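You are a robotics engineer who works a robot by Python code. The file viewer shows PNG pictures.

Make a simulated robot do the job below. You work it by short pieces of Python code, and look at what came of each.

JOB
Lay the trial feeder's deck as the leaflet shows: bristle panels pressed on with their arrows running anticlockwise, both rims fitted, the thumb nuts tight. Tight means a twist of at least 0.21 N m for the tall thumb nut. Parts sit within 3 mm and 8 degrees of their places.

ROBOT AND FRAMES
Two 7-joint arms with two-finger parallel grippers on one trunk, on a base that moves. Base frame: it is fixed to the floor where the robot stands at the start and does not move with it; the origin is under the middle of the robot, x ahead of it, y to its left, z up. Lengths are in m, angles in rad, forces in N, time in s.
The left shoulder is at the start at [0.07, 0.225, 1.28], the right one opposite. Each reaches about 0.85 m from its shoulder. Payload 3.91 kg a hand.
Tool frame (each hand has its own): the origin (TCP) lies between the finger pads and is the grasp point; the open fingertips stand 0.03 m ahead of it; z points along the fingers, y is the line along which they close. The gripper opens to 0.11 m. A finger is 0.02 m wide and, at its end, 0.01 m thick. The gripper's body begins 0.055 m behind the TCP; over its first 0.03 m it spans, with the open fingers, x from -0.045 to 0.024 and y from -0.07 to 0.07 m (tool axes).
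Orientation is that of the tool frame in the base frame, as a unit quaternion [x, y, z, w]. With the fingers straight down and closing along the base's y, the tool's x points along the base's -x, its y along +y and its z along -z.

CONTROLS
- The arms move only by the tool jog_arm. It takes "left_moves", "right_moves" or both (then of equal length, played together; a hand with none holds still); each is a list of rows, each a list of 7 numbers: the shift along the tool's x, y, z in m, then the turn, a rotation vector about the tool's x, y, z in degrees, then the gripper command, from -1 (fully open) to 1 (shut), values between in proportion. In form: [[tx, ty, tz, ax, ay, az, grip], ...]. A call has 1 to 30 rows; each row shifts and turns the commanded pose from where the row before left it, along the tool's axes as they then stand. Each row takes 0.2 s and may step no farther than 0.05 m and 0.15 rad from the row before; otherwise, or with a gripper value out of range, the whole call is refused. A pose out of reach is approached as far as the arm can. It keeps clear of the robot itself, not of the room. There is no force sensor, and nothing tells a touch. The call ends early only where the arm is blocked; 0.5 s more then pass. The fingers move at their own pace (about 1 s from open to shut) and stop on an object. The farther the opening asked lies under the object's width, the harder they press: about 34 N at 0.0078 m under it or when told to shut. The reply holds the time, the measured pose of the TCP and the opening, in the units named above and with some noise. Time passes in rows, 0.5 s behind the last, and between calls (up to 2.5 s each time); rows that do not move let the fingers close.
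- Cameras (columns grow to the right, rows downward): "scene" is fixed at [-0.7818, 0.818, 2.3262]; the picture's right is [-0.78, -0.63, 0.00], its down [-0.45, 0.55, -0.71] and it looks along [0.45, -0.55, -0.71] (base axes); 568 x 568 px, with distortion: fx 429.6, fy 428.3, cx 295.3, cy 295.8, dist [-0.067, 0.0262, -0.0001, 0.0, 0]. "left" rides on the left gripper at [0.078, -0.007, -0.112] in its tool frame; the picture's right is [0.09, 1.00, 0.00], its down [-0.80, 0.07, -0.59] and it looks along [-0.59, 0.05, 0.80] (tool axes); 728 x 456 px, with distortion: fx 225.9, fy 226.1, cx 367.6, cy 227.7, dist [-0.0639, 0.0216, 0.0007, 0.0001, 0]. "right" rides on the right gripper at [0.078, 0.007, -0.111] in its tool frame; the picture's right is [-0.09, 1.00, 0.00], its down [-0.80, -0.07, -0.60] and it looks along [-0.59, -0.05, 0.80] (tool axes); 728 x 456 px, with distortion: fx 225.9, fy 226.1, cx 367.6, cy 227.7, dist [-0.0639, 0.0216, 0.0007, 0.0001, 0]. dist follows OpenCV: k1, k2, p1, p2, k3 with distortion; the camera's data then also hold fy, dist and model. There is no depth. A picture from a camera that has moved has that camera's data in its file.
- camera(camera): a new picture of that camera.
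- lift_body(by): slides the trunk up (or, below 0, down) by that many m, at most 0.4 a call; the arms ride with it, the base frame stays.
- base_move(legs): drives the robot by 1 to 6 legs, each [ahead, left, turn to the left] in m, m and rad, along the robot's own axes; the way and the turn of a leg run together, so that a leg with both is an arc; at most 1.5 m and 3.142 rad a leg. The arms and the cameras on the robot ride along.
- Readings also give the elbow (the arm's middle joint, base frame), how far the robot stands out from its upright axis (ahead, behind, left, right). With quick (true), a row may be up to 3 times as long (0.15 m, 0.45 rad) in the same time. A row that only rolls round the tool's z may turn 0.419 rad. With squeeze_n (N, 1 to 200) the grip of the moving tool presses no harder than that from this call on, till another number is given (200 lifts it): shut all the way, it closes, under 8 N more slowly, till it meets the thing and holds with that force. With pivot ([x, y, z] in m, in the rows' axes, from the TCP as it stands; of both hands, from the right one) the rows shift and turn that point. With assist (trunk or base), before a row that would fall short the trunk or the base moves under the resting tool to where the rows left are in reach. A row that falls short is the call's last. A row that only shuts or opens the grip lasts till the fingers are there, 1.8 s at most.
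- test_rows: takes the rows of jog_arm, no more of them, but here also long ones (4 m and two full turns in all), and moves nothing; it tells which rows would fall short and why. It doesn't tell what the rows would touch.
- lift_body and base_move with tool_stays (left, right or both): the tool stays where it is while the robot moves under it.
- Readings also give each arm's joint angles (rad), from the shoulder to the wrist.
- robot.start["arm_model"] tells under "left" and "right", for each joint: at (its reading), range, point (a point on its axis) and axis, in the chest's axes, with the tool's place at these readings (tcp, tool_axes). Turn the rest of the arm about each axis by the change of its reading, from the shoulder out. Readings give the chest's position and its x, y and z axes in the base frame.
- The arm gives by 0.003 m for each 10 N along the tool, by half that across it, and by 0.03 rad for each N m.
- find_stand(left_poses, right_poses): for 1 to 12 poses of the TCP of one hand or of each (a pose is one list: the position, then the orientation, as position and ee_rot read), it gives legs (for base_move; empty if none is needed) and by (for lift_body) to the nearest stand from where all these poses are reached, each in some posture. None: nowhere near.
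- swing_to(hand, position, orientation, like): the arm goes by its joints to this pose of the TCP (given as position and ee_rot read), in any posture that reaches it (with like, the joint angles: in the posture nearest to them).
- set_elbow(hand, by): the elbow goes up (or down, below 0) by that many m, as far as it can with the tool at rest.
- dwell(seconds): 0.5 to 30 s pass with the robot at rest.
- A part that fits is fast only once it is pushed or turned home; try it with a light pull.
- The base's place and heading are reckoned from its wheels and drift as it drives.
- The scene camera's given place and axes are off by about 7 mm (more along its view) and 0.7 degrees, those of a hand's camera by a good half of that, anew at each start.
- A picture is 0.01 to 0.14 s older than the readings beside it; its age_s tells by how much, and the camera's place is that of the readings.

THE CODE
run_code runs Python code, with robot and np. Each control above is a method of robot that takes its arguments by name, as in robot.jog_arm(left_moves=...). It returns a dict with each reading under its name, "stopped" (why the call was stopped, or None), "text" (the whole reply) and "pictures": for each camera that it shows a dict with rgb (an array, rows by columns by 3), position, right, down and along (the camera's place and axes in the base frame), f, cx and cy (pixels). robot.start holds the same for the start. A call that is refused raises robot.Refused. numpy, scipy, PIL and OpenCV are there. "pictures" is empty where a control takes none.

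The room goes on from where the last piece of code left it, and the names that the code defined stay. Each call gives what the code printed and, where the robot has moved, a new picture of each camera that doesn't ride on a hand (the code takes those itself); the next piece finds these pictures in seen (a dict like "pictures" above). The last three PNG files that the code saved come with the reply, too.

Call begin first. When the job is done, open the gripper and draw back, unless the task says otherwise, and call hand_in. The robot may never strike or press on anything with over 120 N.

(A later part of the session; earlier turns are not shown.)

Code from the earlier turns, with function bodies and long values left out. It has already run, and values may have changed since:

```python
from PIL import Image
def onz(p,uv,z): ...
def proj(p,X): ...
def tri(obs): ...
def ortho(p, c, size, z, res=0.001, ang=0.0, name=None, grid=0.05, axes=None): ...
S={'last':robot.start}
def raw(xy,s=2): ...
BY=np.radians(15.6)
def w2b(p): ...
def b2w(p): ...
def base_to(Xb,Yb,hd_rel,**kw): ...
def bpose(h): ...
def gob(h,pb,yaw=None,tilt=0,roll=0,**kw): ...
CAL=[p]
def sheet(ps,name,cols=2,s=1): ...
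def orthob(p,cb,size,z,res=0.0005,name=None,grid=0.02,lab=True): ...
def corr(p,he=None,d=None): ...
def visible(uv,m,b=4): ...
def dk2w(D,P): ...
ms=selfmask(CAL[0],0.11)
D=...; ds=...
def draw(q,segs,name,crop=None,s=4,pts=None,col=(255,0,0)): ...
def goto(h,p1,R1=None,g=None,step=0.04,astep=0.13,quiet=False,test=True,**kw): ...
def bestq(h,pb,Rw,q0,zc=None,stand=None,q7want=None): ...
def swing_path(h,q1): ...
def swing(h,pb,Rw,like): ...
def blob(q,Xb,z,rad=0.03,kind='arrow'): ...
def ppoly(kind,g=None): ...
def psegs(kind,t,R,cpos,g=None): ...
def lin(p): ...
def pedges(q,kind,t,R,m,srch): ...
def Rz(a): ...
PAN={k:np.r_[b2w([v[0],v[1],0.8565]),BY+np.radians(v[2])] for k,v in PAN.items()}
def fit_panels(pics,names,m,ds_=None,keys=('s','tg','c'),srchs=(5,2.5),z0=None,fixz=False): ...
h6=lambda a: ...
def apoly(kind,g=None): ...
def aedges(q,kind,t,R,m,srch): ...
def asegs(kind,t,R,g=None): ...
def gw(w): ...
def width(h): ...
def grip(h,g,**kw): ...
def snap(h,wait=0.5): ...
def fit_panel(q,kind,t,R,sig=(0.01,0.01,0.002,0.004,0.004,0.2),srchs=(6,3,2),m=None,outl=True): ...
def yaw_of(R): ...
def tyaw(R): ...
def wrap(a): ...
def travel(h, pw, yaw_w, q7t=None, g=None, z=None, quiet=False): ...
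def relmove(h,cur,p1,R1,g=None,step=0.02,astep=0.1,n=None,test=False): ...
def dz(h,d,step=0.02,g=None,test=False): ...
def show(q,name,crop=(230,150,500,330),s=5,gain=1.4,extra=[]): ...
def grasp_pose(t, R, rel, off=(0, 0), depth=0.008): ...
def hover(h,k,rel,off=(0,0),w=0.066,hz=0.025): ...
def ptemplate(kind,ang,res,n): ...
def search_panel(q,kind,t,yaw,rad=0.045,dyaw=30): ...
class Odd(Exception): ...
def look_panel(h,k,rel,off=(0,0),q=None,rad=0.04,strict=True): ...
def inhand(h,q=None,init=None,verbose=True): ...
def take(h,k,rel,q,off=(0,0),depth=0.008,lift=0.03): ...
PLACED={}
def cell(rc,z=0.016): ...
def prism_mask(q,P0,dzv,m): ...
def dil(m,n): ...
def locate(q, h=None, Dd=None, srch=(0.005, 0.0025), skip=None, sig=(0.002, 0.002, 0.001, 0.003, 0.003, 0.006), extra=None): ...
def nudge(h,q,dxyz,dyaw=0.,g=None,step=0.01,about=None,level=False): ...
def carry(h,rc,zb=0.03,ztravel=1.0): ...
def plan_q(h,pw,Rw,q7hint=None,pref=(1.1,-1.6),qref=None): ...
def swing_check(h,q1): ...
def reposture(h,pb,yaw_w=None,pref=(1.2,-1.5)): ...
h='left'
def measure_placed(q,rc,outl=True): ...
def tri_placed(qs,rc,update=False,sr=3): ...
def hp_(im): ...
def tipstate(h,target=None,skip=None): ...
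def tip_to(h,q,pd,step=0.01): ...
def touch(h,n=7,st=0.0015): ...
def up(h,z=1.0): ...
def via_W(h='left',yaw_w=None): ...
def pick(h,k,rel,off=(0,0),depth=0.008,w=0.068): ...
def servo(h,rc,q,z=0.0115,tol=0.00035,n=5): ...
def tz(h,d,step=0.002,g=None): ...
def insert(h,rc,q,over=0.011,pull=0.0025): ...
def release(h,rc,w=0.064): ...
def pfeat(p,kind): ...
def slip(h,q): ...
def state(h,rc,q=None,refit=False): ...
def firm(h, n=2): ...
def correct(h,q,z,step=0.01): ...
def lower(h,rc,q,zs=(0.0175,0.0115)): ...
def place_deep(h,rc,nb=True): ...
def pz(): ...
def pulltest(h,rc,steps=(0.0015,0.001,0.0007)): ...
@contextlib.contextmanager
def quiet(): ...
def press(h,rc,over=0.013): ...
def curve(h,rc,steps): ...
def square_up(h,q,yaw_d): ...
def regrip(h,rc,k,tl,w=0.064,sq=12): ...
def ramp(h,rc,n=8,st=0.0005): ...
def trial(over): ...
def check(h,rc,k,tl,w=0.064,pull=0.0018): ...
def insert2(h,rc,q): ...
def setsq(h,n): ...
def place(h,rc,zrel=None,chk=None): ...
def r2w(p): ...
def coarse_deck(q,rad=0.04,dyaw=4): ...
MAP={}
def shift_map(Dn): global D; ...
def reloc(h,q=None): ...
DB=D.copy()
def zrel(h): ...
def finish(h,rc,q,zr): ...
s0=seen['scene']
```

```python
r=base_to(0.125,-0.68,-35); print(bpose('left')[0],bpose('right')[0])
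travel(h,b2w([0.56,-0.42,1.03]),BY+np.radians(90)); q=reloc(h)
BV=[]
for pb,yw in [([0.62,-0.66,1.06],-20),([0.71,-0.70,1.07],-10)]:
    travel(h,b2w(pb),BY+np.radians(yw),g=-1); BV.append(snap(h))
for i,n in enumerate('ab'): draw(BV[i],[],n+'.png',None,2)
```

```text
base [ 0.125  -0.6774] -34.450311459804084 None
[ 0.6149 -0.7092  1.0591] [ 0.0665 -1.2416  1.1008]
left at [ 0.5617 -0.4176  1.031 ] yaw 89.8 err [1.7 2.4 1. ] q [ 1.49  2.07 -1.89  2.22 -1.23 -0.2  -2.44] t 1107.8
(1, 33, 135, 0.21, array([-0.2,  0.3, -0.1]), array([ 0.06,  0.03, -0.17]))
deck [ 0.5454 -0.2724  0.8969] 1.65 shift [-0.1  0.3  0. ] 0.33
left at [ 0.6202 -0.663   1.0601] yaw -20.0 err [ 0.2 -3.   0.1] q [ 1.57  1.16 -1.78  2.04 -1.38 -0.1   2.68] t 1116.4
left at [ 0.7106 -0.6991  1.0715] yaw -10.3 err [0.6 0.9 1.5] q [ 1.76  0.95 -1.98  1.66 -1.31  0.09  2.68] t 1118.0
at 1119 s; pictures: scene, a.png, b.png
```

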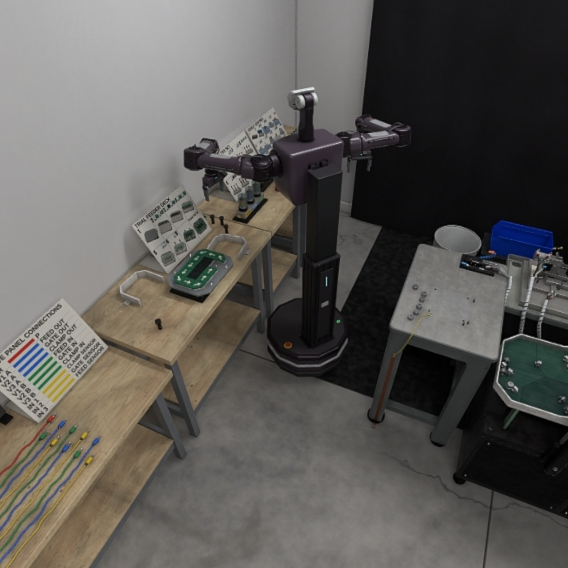

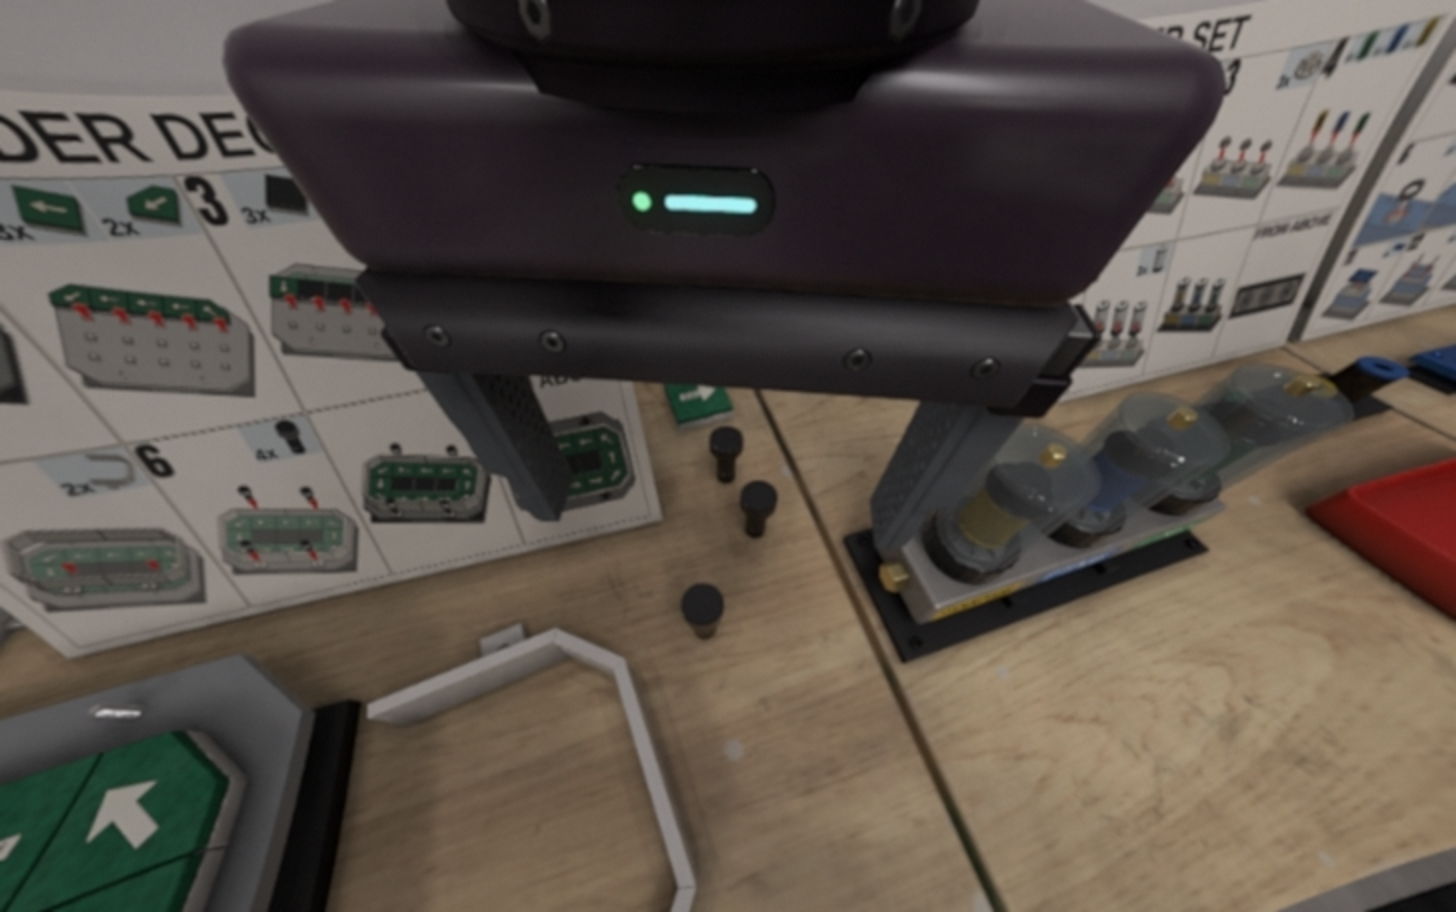

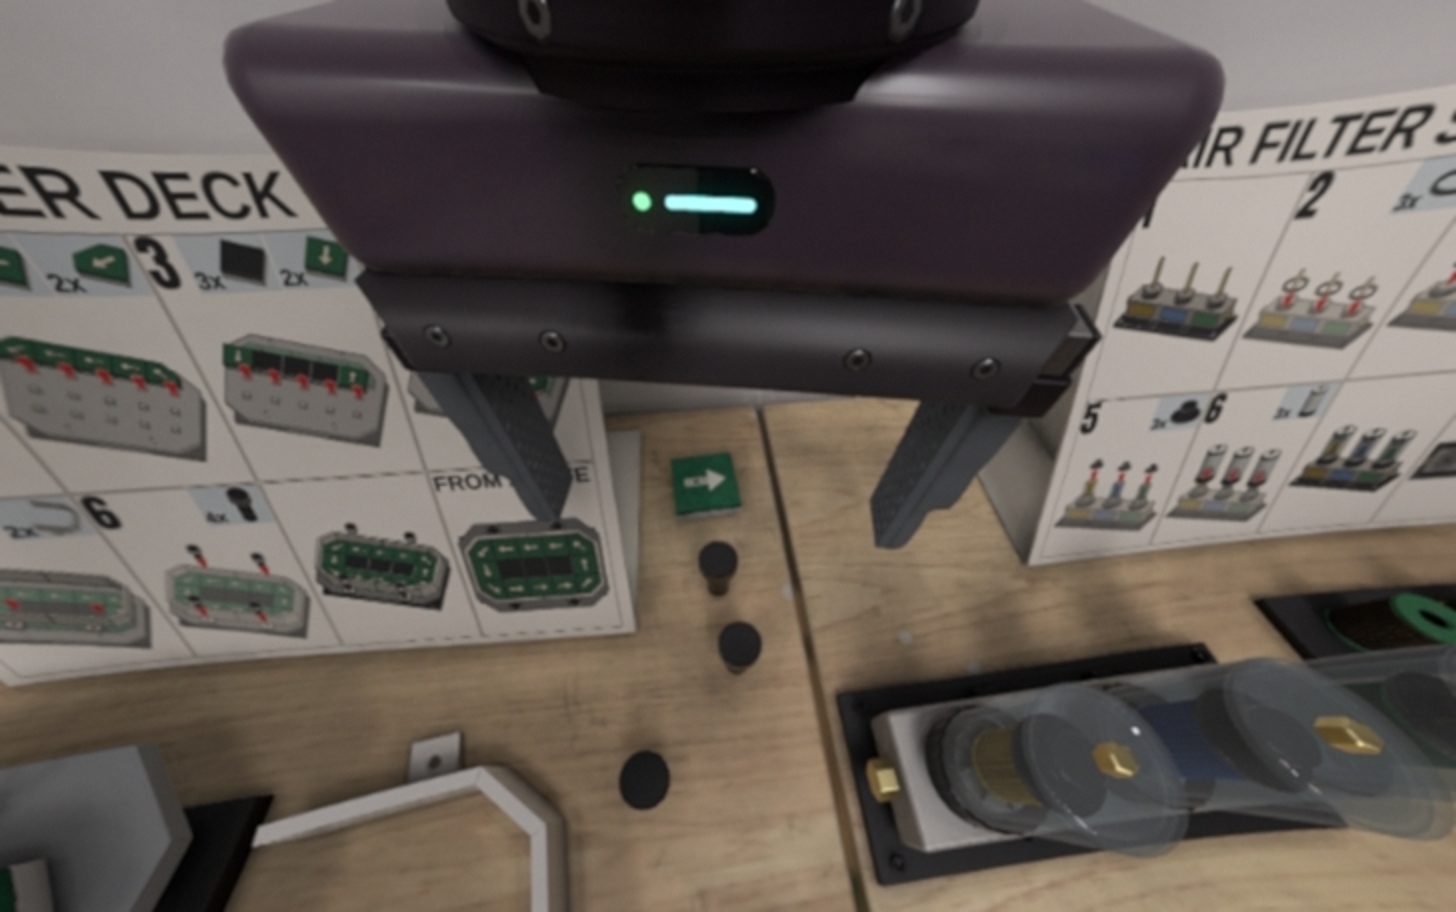

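```python
def t2(a,b): 
    X,e=tri([(BV[0],raw(a)),(BV[1],raw(b))]); return w2b(X),e
for nm,a,b in [('leaf BR',(661,519),(635,631)),('N2',(702,603),(643,780)),('N3',(758,495),(739,641)),('N4',(726,438),(718,558)),('bowl tip',(1055,452),(1120,763))]: print(nm,t2(a,b))
print('leaf foot far right',w2b(onz(BV[1],raw((640,432)),0.842)),'neighbour leaf BL',w2b(onz(BV[1],raw((1030,564)),0.842)),'table far',w2b(onz(BV[1],raw((760,406)),0.84)))
PAN['S7']=np.r_[onz(BV[1],raw((705,481)),0.856),BY-np.pi/2]; look_panel(h,'S7',0,q=BV[1])
for k,(a,b) in {'N2':((702,603),(643,780)),'N3':((758,495),(739,641)),'N4':((726,438),(718,558))}.items():
    X=(onz(BV[0],raw(a),0.8885)+onz(BV[1],raw(b),0.8885))/2; MAP[k]=np.r_[X,0]; print(k,w2b(X))
```

```text
leaf BR (array([ 0.7243, -0.6415,  0.8491]), [array([-0.5, -0.2]), array([0.5, 0.3])])
N2 (array([ 0.6332, -0.655 ,  0.8979]), [array([-0.4, -0.1]), array([0.4, 0.2])])
N3 (array([ 0.7008, -0.713 ,  0.8938]), [array([-0.2, -0.1]), array([0.3, 0.1])])
N4 (array([ 0.7554, -0.7042,  0.8965]), [array([-0.4, -0.1]), array([0.4, 0.2])])
bowl tip (array([ 0.6227, -0.8293,  1.0067]), [array([-0.3,  0. ]), array([0.4, 0.1])])
leaf foot far right [ 0.9143 -0.6415  0.842 ] neighbour leaf BL [ 0.7501 -0.961   0.842 ] table far [ 0.9406 -0.763   0.84  ]
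S7 [ 0.8445 -0.7     0.856 ] yaw -85.8 score 0.88 (48, 34, 0.19) moved 1.0 to grasp [-131.4   23.8  184.2] [-0.26 -0.15 75.86] w 0.1099
N2 [ 0.6348 -0.6545  0.8885]
N3 [ 0.7029 -0.7138  0.8885]
N4 [ 0.7602 -0.7052  0.8885]
at 1119 s; pictures: none, as the robot has not moved
```

```python
travel(h,b2w([0.70,-0.715,1.06]),BY+np.radians(94),g=gw(0.066))
gob(h,[0.74,-0.718,1.0],94); q=hover(h,'S7',180,(0.011,0),0.066); draw(q,[],'a.png',None,2); print(w2b(S['last']['left_elbow']))
```

```text
left at [ 0.6972 -0.7154  1.0599] yaw 93.6 err [-2.8 -0.4 -0.1] q [ 1.89  0.86 -2.21  1.7  -1.16  0.14 -1.67] t 1126.7
left at [ 0.7392 -0.7162  1.0003] yaw 93.8 err [-0.8  1.8  0.3] q [ 1.7   0.78 -2.18  1.44 -1.06  0.15 -1.8 ] w 0.0664 t 1127.5
left at [ 0.8473 -0.7097  1.    ] yaw 94.2 err [ 1.9  1.3 -0.3] q [ 1.59  0.56 -2.22  0.83 -1.08  0.42 -2.09] t 1128.7
S7 [ 0.8439 -0.7013  0.857 ] yaw -85.7 score 0.92 (48, 34, 0.09) moved 1.4 to grasp [-1.7  1.7 24.5] [ 0.25  0.06 -0.08] w 0.0664
[ 0.5855 -0.61    1.2986]
at 1130 s; pictures: scene, a.png
```

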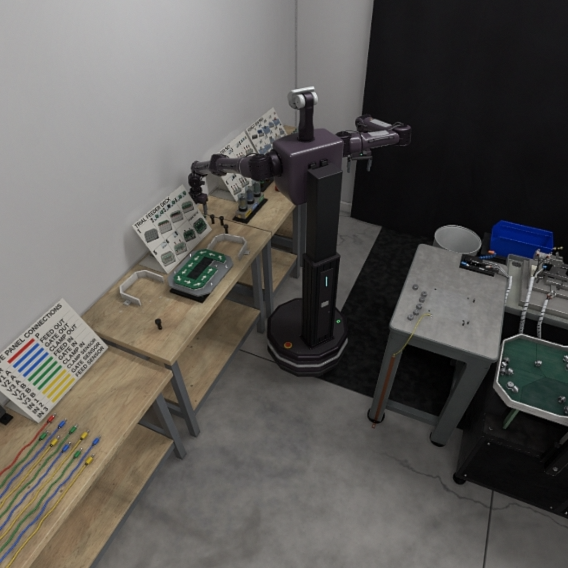

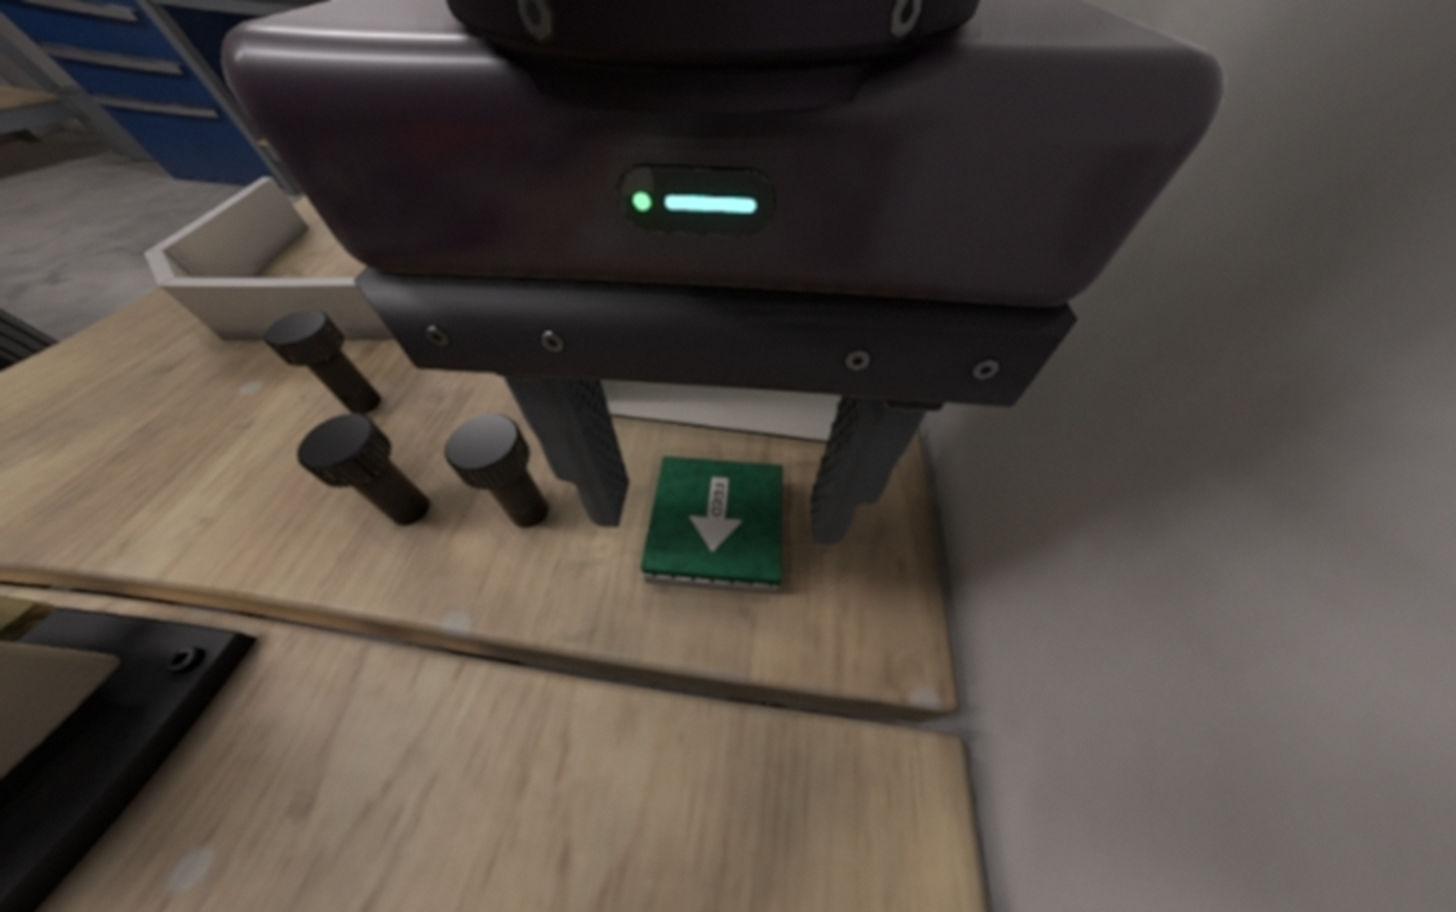

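```python
NV=[q]
q=take(h,'S7',180,q,(0.011,0),depth=0.0022); del PAN['S7']; show(q,'a.png'); NV.append(q)
up(h,0.99); gob(h,[0.70,-0.712,1.0]); gob(h,[0.60,-0.62,1.03]); q=firm(h); NV.append(q); print(zrel(h))
r=base_to(0.10,-0.62,0); print(bpose('left')[0],bpose('right')[0])
```

```text
S7 [ 0.8444 -0.7004  0.8558] yaw -85.9 score 0.83 (34, 34, 0.1) moved 1.0 to grasp [ 0.8 -0.  -3.1] [0.26 0.   0.09] w 0.0664
S7 [ 0.844  -0.7016  0.8551] yaw -85.8 score 0.84 (34, 34, 0.08) moved 1.3 to grasp [-0.5 -0.1 -1.7] [-0.05  0.17  0.04] w 0.0664
closed 0.0536
in hand S7 [-12.27   0.33  28.42] tilt [0.03 0.03] yaw 180.01 (22, 34, 0.05) w 0.0536
left at [ 0.6975 -0.7099  0.9975] yaw 94.5 err [-2.5  2.1 -2.5] q [ 1.6   0.89 -2.01  1.6  -1.15  0.   -1.75] w 0.0536 t 1139.9
left at [ 0.6011 -0.6207  1.0304] yaw 94.5 err [ 1.1 -0.7  0.4] q [ 1.67  1.3  -1.99  2.13 -1.27 -0.16 -1.67] w 0.0536 t 1141.3
in hand S7 [[-12.36, 0.33, 28.61], [-12.39, 0.34, 28.68]] tilt [0.16 0.09] yaw 180.06 (23, 34, 0.07) 0.0536
0.005354322130185708
base [ 0.0973 -0.6184] -0.07284375195468916 None
[ 0.4601 -0.3046  1.0314] [ 0.3688 -1.1183  1.1022]
at 1145 s; pictures: scene, a.png
```

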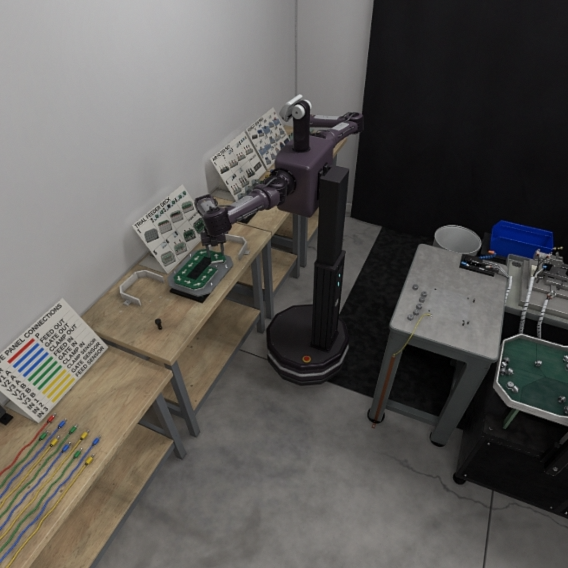

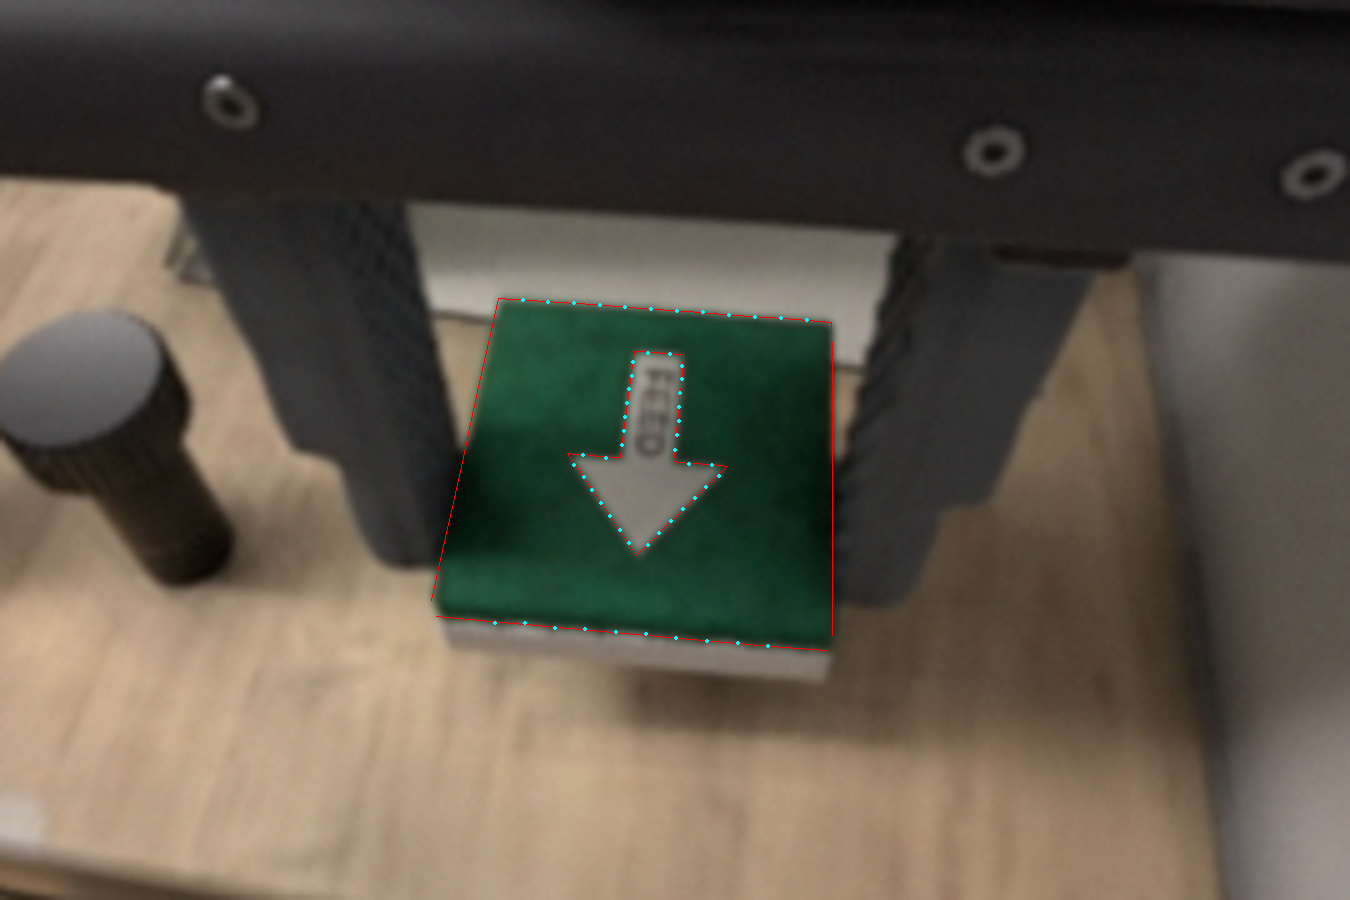

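```python
travel(h,b2w([0.53,-0.30,1.02]),BY+np.radians(91)); q=reloc(h); q=firm(h)
rc=(2,3); q=carry(h,rc,zb=0.04); finish(h,rc,q,zrel(h)+0.0003)
```

```text
left at [ 0.5312 -0.3003  1.0177] yaw 91.0 err [ 1.2 -0.3 -2.3] q [ 1.65  1.12 -1.99  1.86 -1.22 -0.07 -2.4 ] t 1146.1
(1, 40, 152, 0.17, array([ 0.5, -0.4, -0.9]), array([-0.16,  0.08, -0.29]))
deck [ 0.5457 -0.272   0.8969] 1.36 shift [0.3 0.5 0. ] -0.29
in hand S7 [[-12.39, 0.35, 28.61], [-12.45, 0.36, 28.71]] tilt [0.61 0.07] yaw 180.12 (14, 34, 0.09) 0.0536
left at [ 0.492  -0.3423  1.0012] yaw 91.5 err [ 0.3 -0.6  1.2] q [ 1.63  1.09 -2.04  2.01 -1.17 -0.15 -2.23] t 1148.0
 err [-0.12  1.28 41.44] yaw -0.09 tilt [0.  0.3] tip 56.0 | slip (34, 0.12) | deck (0, 58, 160, 0.22, array([ 0. ,  0. , -0.6]), array([ 0.05, -0.03, -0.02])) w 0.0536
 err [-0.2   0.99 26.55] yaw -0.04 tilt [0.2 0.3] tip 41.1 | slip (34, 0.12) | deck (0, 49, 154, 0.22, array([ 0.6, -0.4, -1.1]), array([0.03, 0.14, 0.11])) w 0.0536
 err [-0.28  0.92 22.94] yaw -0.05 tilt [0.2 0.4] tip 37.5 | slip (34, 0.12) | deck (0, 56, 151, 0.22, array([ 0.5, -0.6,  0.5]), array([0.02, 0.15, 0.01])) w 0.0536
 err [ 0.4   0.53 23.49] yaw -0.04 tilt [0.1 0.4] tip 38.1 | slip (34, 0.12) | deck (0, 52, 151, 0.22, array([ 0.1, -0.4,  0.2]), array([0.01, 0.1 , 0.  ])) w 0.0536
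 err [ 0.33  0.55 23.59] yaw -0.07 tilt [0.1 0.4] tip 38.2 | slip (34, 0.12) | deck (0, 52, 151, 0.24, array([ 0.1, -0.4,  0.1]), array([0.02, 0.08, 0.03])) w 0.0536
 err [ 0.17 -0.17 22.82] yaw -0.08 tilt [0.1 0.3] tip 37.4 | slip (34, 0.12) | deck (0, 54, 149, 0.22, array([-0.2, -0.4,  0.6]), array([-0.06,  0.04,  0.02])) w 0.0536
 err [ 0.36 -0.25 18.38] yaw -0.06 tilt [0.1 0.3] tip 33.0 | slip (34, 0.12) | deck (0, 53, 147, 0.21, array([ 0.4, -0.3, -0.3]), array([ 0.  , -0.  ,  0.03])) w 0.0536
 err [ 0.54  0.1  11.06] yaw -0.16 tilt [0.  0.4] tip 25.6 | slip (34, 0.12) | deck (0, 51, 143, 0.21, array([ 0.6, -0.3,  0.3]), array([0.02, 0.02, 0.03])) w 0.0536
 err [0.61 0.04 6.37] yaw -0.06 tilt [0.1 0.4] tip 20.9 | slip (34, 0.12) | deck (0, 51, 136, 0.24, array([0.1, 0.1, 0.8]), array([ 0.04,  0.04, -0.  ])) w 0.0536
(2, 3) S7 off [ 0.29 -0.07 18.34] yaw -0.34 tilt [-0.1  0.3] (0, 34, 0.1) (0, 49, 171, 0.17, array([-0.9,  1.2, -0.4]), array([0.01, 0.03, 0.12]))
press (2, 3) touch [-56.61 -54.91  19.41] pressed [-56.58 -54.93  19.31] read 0.946 0.9459 flex [-0.0043 -0.0021]
at 1171 s; pictures: scene, a.png
```

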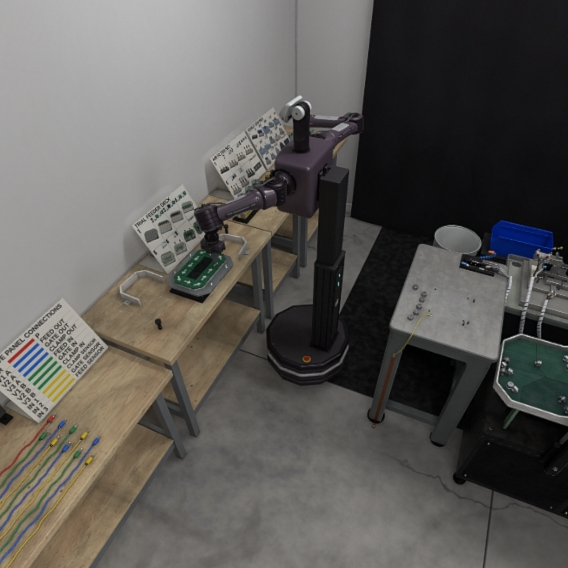

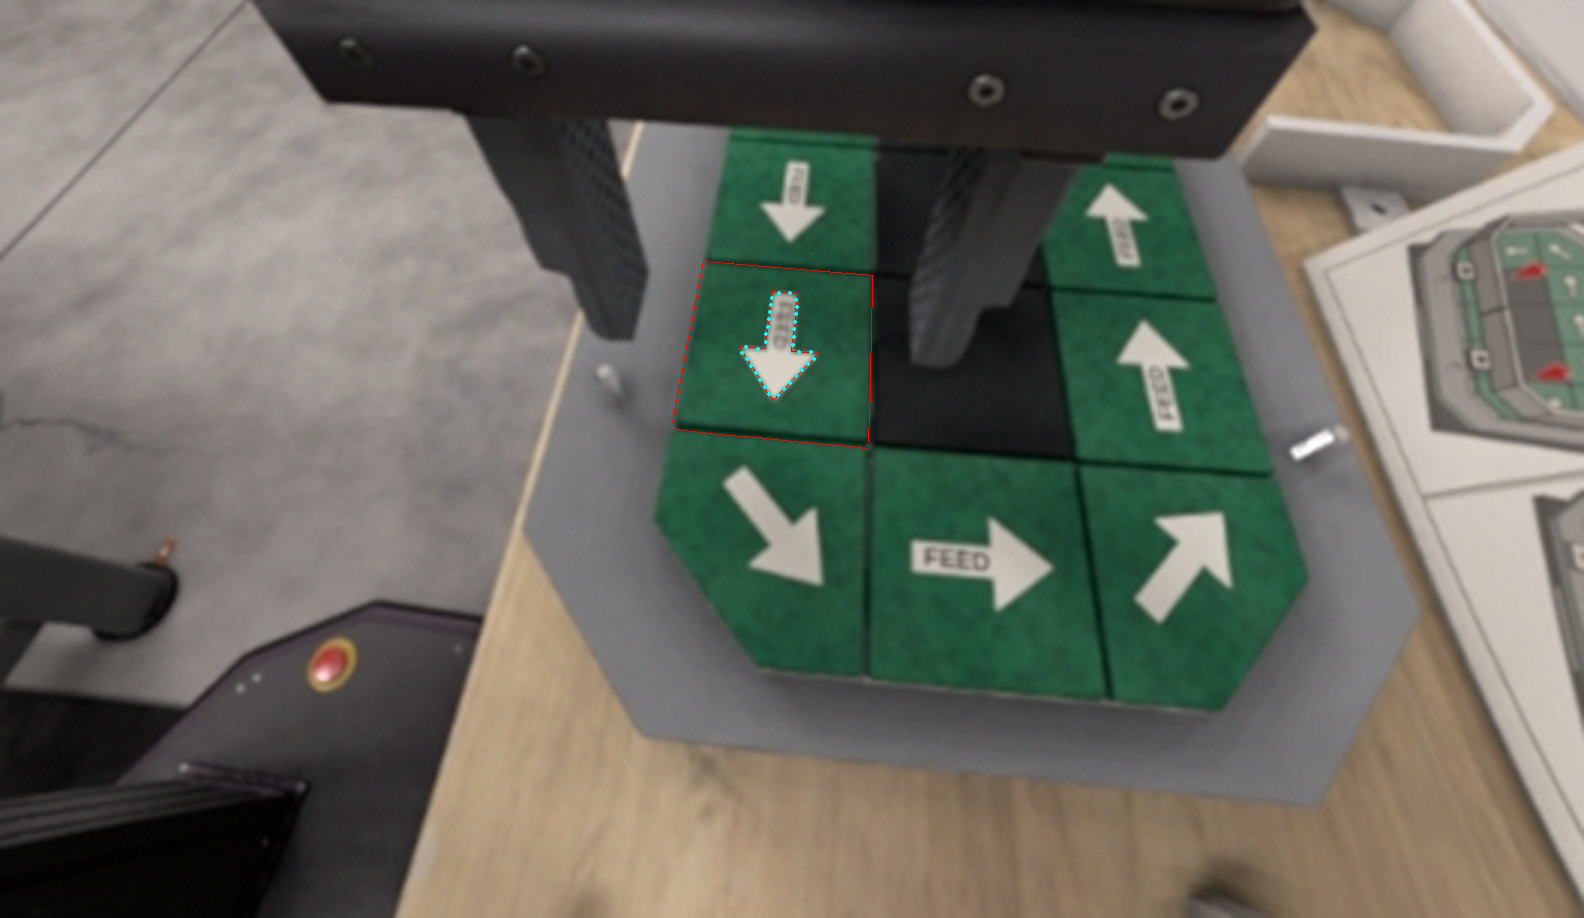

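```python
dz(h,0.03); travel(h,dk2w(D,cell((1,3),0.075)),D[3]+np.pi)
for rc in [(1,3),(1,4),(2,4),(2,3),(2,2),(2,1),(2,0),(1,1)]:
    dz(h,0.003); press(h,rc,0.018)
up(h,0.99); grip(h,-1)
TV=[]
for pd,yw in [([0.0,0.0,0.12],180),([0.0,0.0,0.10],-90),([-0.02,0.0,0.12],-5),([0.0,-0.0,0.10],90)]:
    travel(h,dk2w(D,pd),D[3]+np.radians(yw)); q=snap(h); locate(q); print(q['dinf']); TV.append(q)
for rc in PLACED:
    if PLACED[rc][0][0]!='K': tri_placed(TV,rc)
sheet(TV,'a.png')
```

```text
left at [ 0.548  -0.3276  0.9723] yaw -178.7 err [1.  0.3 0.4] q [ 1.44  0.99 -1.88  1.73 -1.17 -0.14 -0.83] t 1175.6
press (1, 3) touch [ -0.19 -56.46  19.54] pressed [ -0.17 -56.47  19.46] read 0.9457 0.9456 flex [-0.0045 -0.0027]
press (1, 4) touch [   0.2  -112.89   19.78] pressed [   0.3  -112.84   19.68] read 0.9454 0.9453 flex [-0.0046 -0.0024]
press (2, 4) touch [ -55.49 -113.32   19.62] pressed [ -55.46 -113.37   19.6 ] read 0.9456 0.9455 flex [-0.0038 -0.0021]
press (2, 3) touch [-55.23 -55.13  19.67] pressed [-55.2  -55.17  19.61] read 0.9455 0.9454 flex [-0.0042 -0.0025]
press (2, 2) touch [-57.07  -0.66  19.55] pressed [-56.84  -0.6   19.36] read 0.9468 0.9466 flex [-0.0036 -0.0029]
press (2, 1) touch [-56.8   55.83  19.46] pressed [-56.75  55.81  19.37] read 0.9462 0.9461 flex [-0.0038 -0.0037]
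press (2, 0) touch [-55.72 110.49  19.24] pressed [-55.58 110.67  19.08] read 0.946 0.9458 flex [-0.0029 -0.0041]
press (1, 1) touch [-0.07 56.14 19.55] pressed [-0.06 56.15 19.45] read 0.946 0.9459 flex [-0.0036 -0.0039]
left at [ 0.5442 -0.2719  1.0167] yaw -178.6 err [-1.4  0.1 -0.2] q [ 1.44  1.16 -1.73  1.76 -1.3  -0.11 -0.96] t 1259.5
(0, 52, 335, 0.15, array([-0.9, -1. ,  0.4]), array([-0.12,  0.04,  0.01]))
left at [ 0.5448 -0.2738  0.9964] yaw -88.8 err [-0.8 -1.8 -0.5] q [ 1.29  1.14 -1.61  1.72 -1.3  -0.16  0.58] t 1262.8
(0, 36, 270, 0.18, array([-0.8, -1.7,  0.1]), array([-0.01,  0.04, -0.07]))
left at [ 0.5274 -0.2727  1.0184] yaw -3.4 err [ 1.7 -0.2  1.5] q [ 1.25  1.21 -1.51  1.81 -1.37 -0.17  2.1 ] t 1266.2
(0, 49, 313, 0.15, array([0.6, 0.1, 0.2]), array([0.19, 0.04, 0.02]))
left at [ 0.5462 -0.271   0.998 ] yaw 91.5 err [0.5 1.  1.1] q [ 1.43  1.13 -1.8   1.72 -1.22 -0.11 -2.54] t 1274.8
(0, 30, 267, 0.17, array([ 0.1, -0.9,  0. ]), array([-0.07,  0.16, -0.04]))
(0, 2) S3 off [ 0.1   0.09 17.69] rot [-0.07 -3.05  0.13] [34, 34, 34, 34] 0.1
(0, 4) C2 off [-0.1  -0.09 17.4 ] rot [-0.48  0.23  0.09] [34, 9, 0, 15] 0.1
(0, 0) C1 off [-0.13  0.07 17.35] rot [-1.51  2.64  0.1 ] [34, 26, 0, 4] 0.09
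(0, 1) S2 off [ 0.11  0.16 17.75] rot [ 0.   -1.76  0.15] [34, 34, 34, 34] 0.11
(0, 3) S1 off [ 0.06  0.03 17.62] rot [-0.25 -3.06 -0.13] [34, 34, 34, 34] 0.1
(1, 0) S4 off [-0.18  0.28 17.54] rot [ 1.36 -0.13  0.02] [34, 18, 27, 0] 0.08
(1, 4) S5 off [ 0.1  -0.33 17.49] rot [-3.13 -0.21 -0.05] [34, 0, 15, 17] 0.09
(2, 0) C3 off [ 0.16 -0.01 17.6 ] rot [ 0.42 -0.94  0.23] [0, 17, 34, 7] 0.09
(2, 1) S6 off [-0.01 -0.11 17.75] rot [0.36 2.06 0.38] [30, 34, 34, 34] 0.11
(2, 4) C4 off [ 0.08 -0.03 17.39] rot [ 1.21 -2.62  0.04] [0, 4, 34, 26] 0.09
(2, 2) S8 off [-0.03 -0.13 17.75] rot [-0.07  1.8  -0.23] [34, 34, 34, 34] 0.09
(2, 3) S7 off [-0.08 -0.13 17.74] rot [-0.26  0.53 -0.06] [34, 34, 34, 34] 0.1
at 1275 s; pictures: scene, a.png
```

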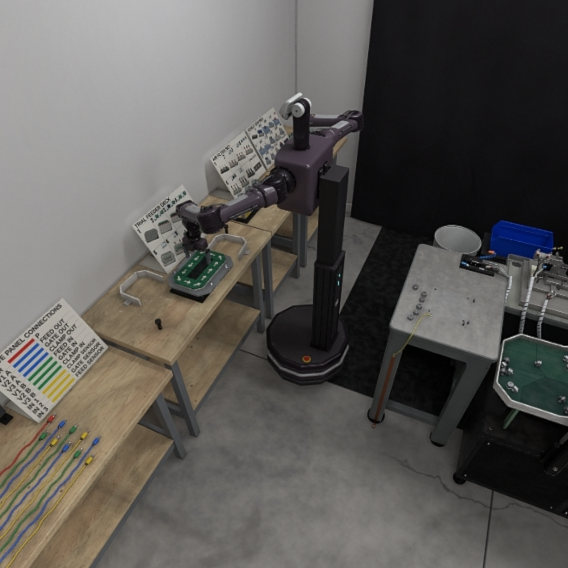

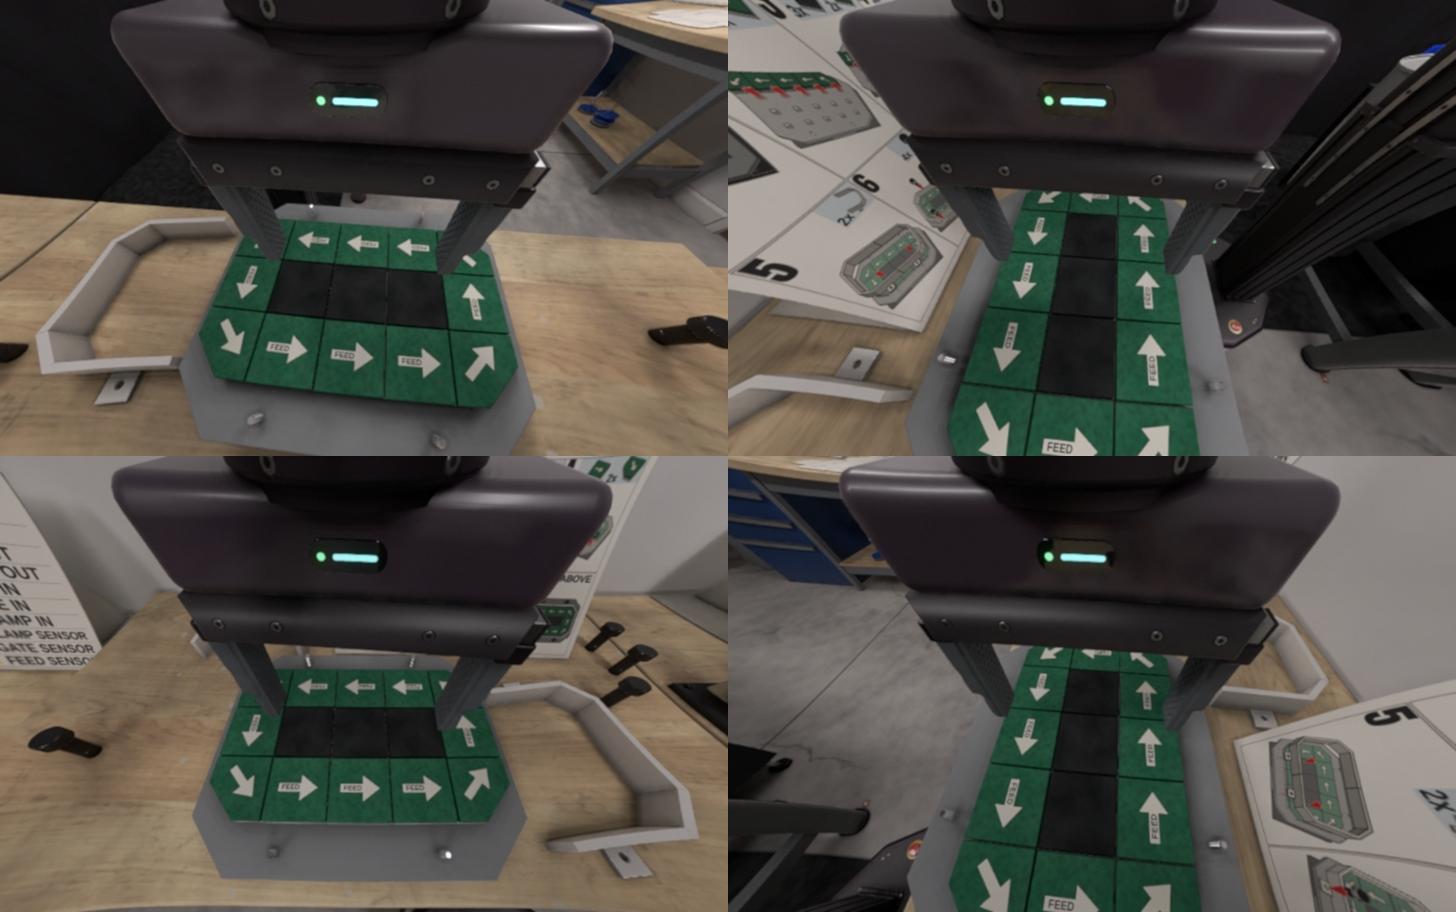

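```python
RM=[]
for pb,yw in [([0.54,-0.50,1.0],90),([0.56,-0.53,1.0],180),([0.55,-0.59,1.0],-90),([0.52,-0.53,1.0],-5)]:
    travel(h,b2w(pb),BY+np.radians(yw)); RM.append(snap(h))
ims=[orthob(q,(0.548,-0.54),(0.22,0.26),0.885,0.00033,grid=0.02) for q in RM]
Image.fromarray(np.vstack([np.hstack(ims[:2]),np.hstack(ims[2:])])).save('a.png')
QC=[corr(p,None,d) for p,d in zip(CAL,ds)]
for q in QC: q['deck']=(DB[:3]*0+np.r_[b2w([0.5465,-0.271,0.8969])],Rz(BY+np.radians(0.8875))); q['mask']=ms
def ortho_deck(q,c,size,z,res):
    T,R=q['deck']; X=R.apply([c[0],c[1],z])+T
    return ortho(q,X,size,X[2],res,axes=(R.apply([0,-1,0]),R.apply([1,0,0])))
rows_=[]
for c in [(0.104,0.07),(0.104,-0.07),(-0.104,0.07),(-0.104,-0.07)]:
    L=[]
    for q in QC+TV:
        T,R=q['deck']; X=R.apply([c[0],c[1],0.01])+T
        if visible(proj(q,X+np.array([[a,b,0] for a in(-.012,.012) for b in(-.012,.012)])),ms).all(): L.append((np.linalg.norm(X-q['position']),q))
    L.sort(key=lambda a:a[0]); ims=[]
    for _,q in L[:6]:
        im=np.clip(ortho_deck(q,c,0.036,0.02,0.00015)*1.4,0,255).astype(np.uint8); im[119:121,::6]=(255,0,0); im[::6,119:121]=(255,0,0); ims.append(im)
    while len(ims)<6: ims.append(ims[0]*0)
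    rows_.append(np.hstack(ims))
Image.fromarray(np.vstack(rows_)).save('b.png')
```

```text
left at [ 0.5383 -0.502   0.9993] yaw 89.9 err [-1.7 -2.  -0.7] q [ 1.47  0.56 -1.84  1.76 -1.26 -0.15 -1.95] t 1277.5
left at [ 0.5574 -0.5323  0.9982] yaw 179.7 err [-2.6 -2.3 -1.8] q [ 1.45  0.45 -1.81  1.63 -1.29 -0.13 -0.4 ] t 1280.8
left at [ 0.5519 -0.5892  1.0007] yaw -90.3 err [1.9 0.8 0.7] q [ 1.48  0.28 -1.84  1.57 -1.27 -0.09  1.28] t 1284.8
left at [ 0.5218 -0.5292  1.0024] yaw -4.6 err [1.8 0.8 2.4] q [ 1.42  0.5  -1.78  1.78 -1.32 -0.19  2.76] t 1288.0
at 1289 s; pictures: scene, a.png, b.png
```

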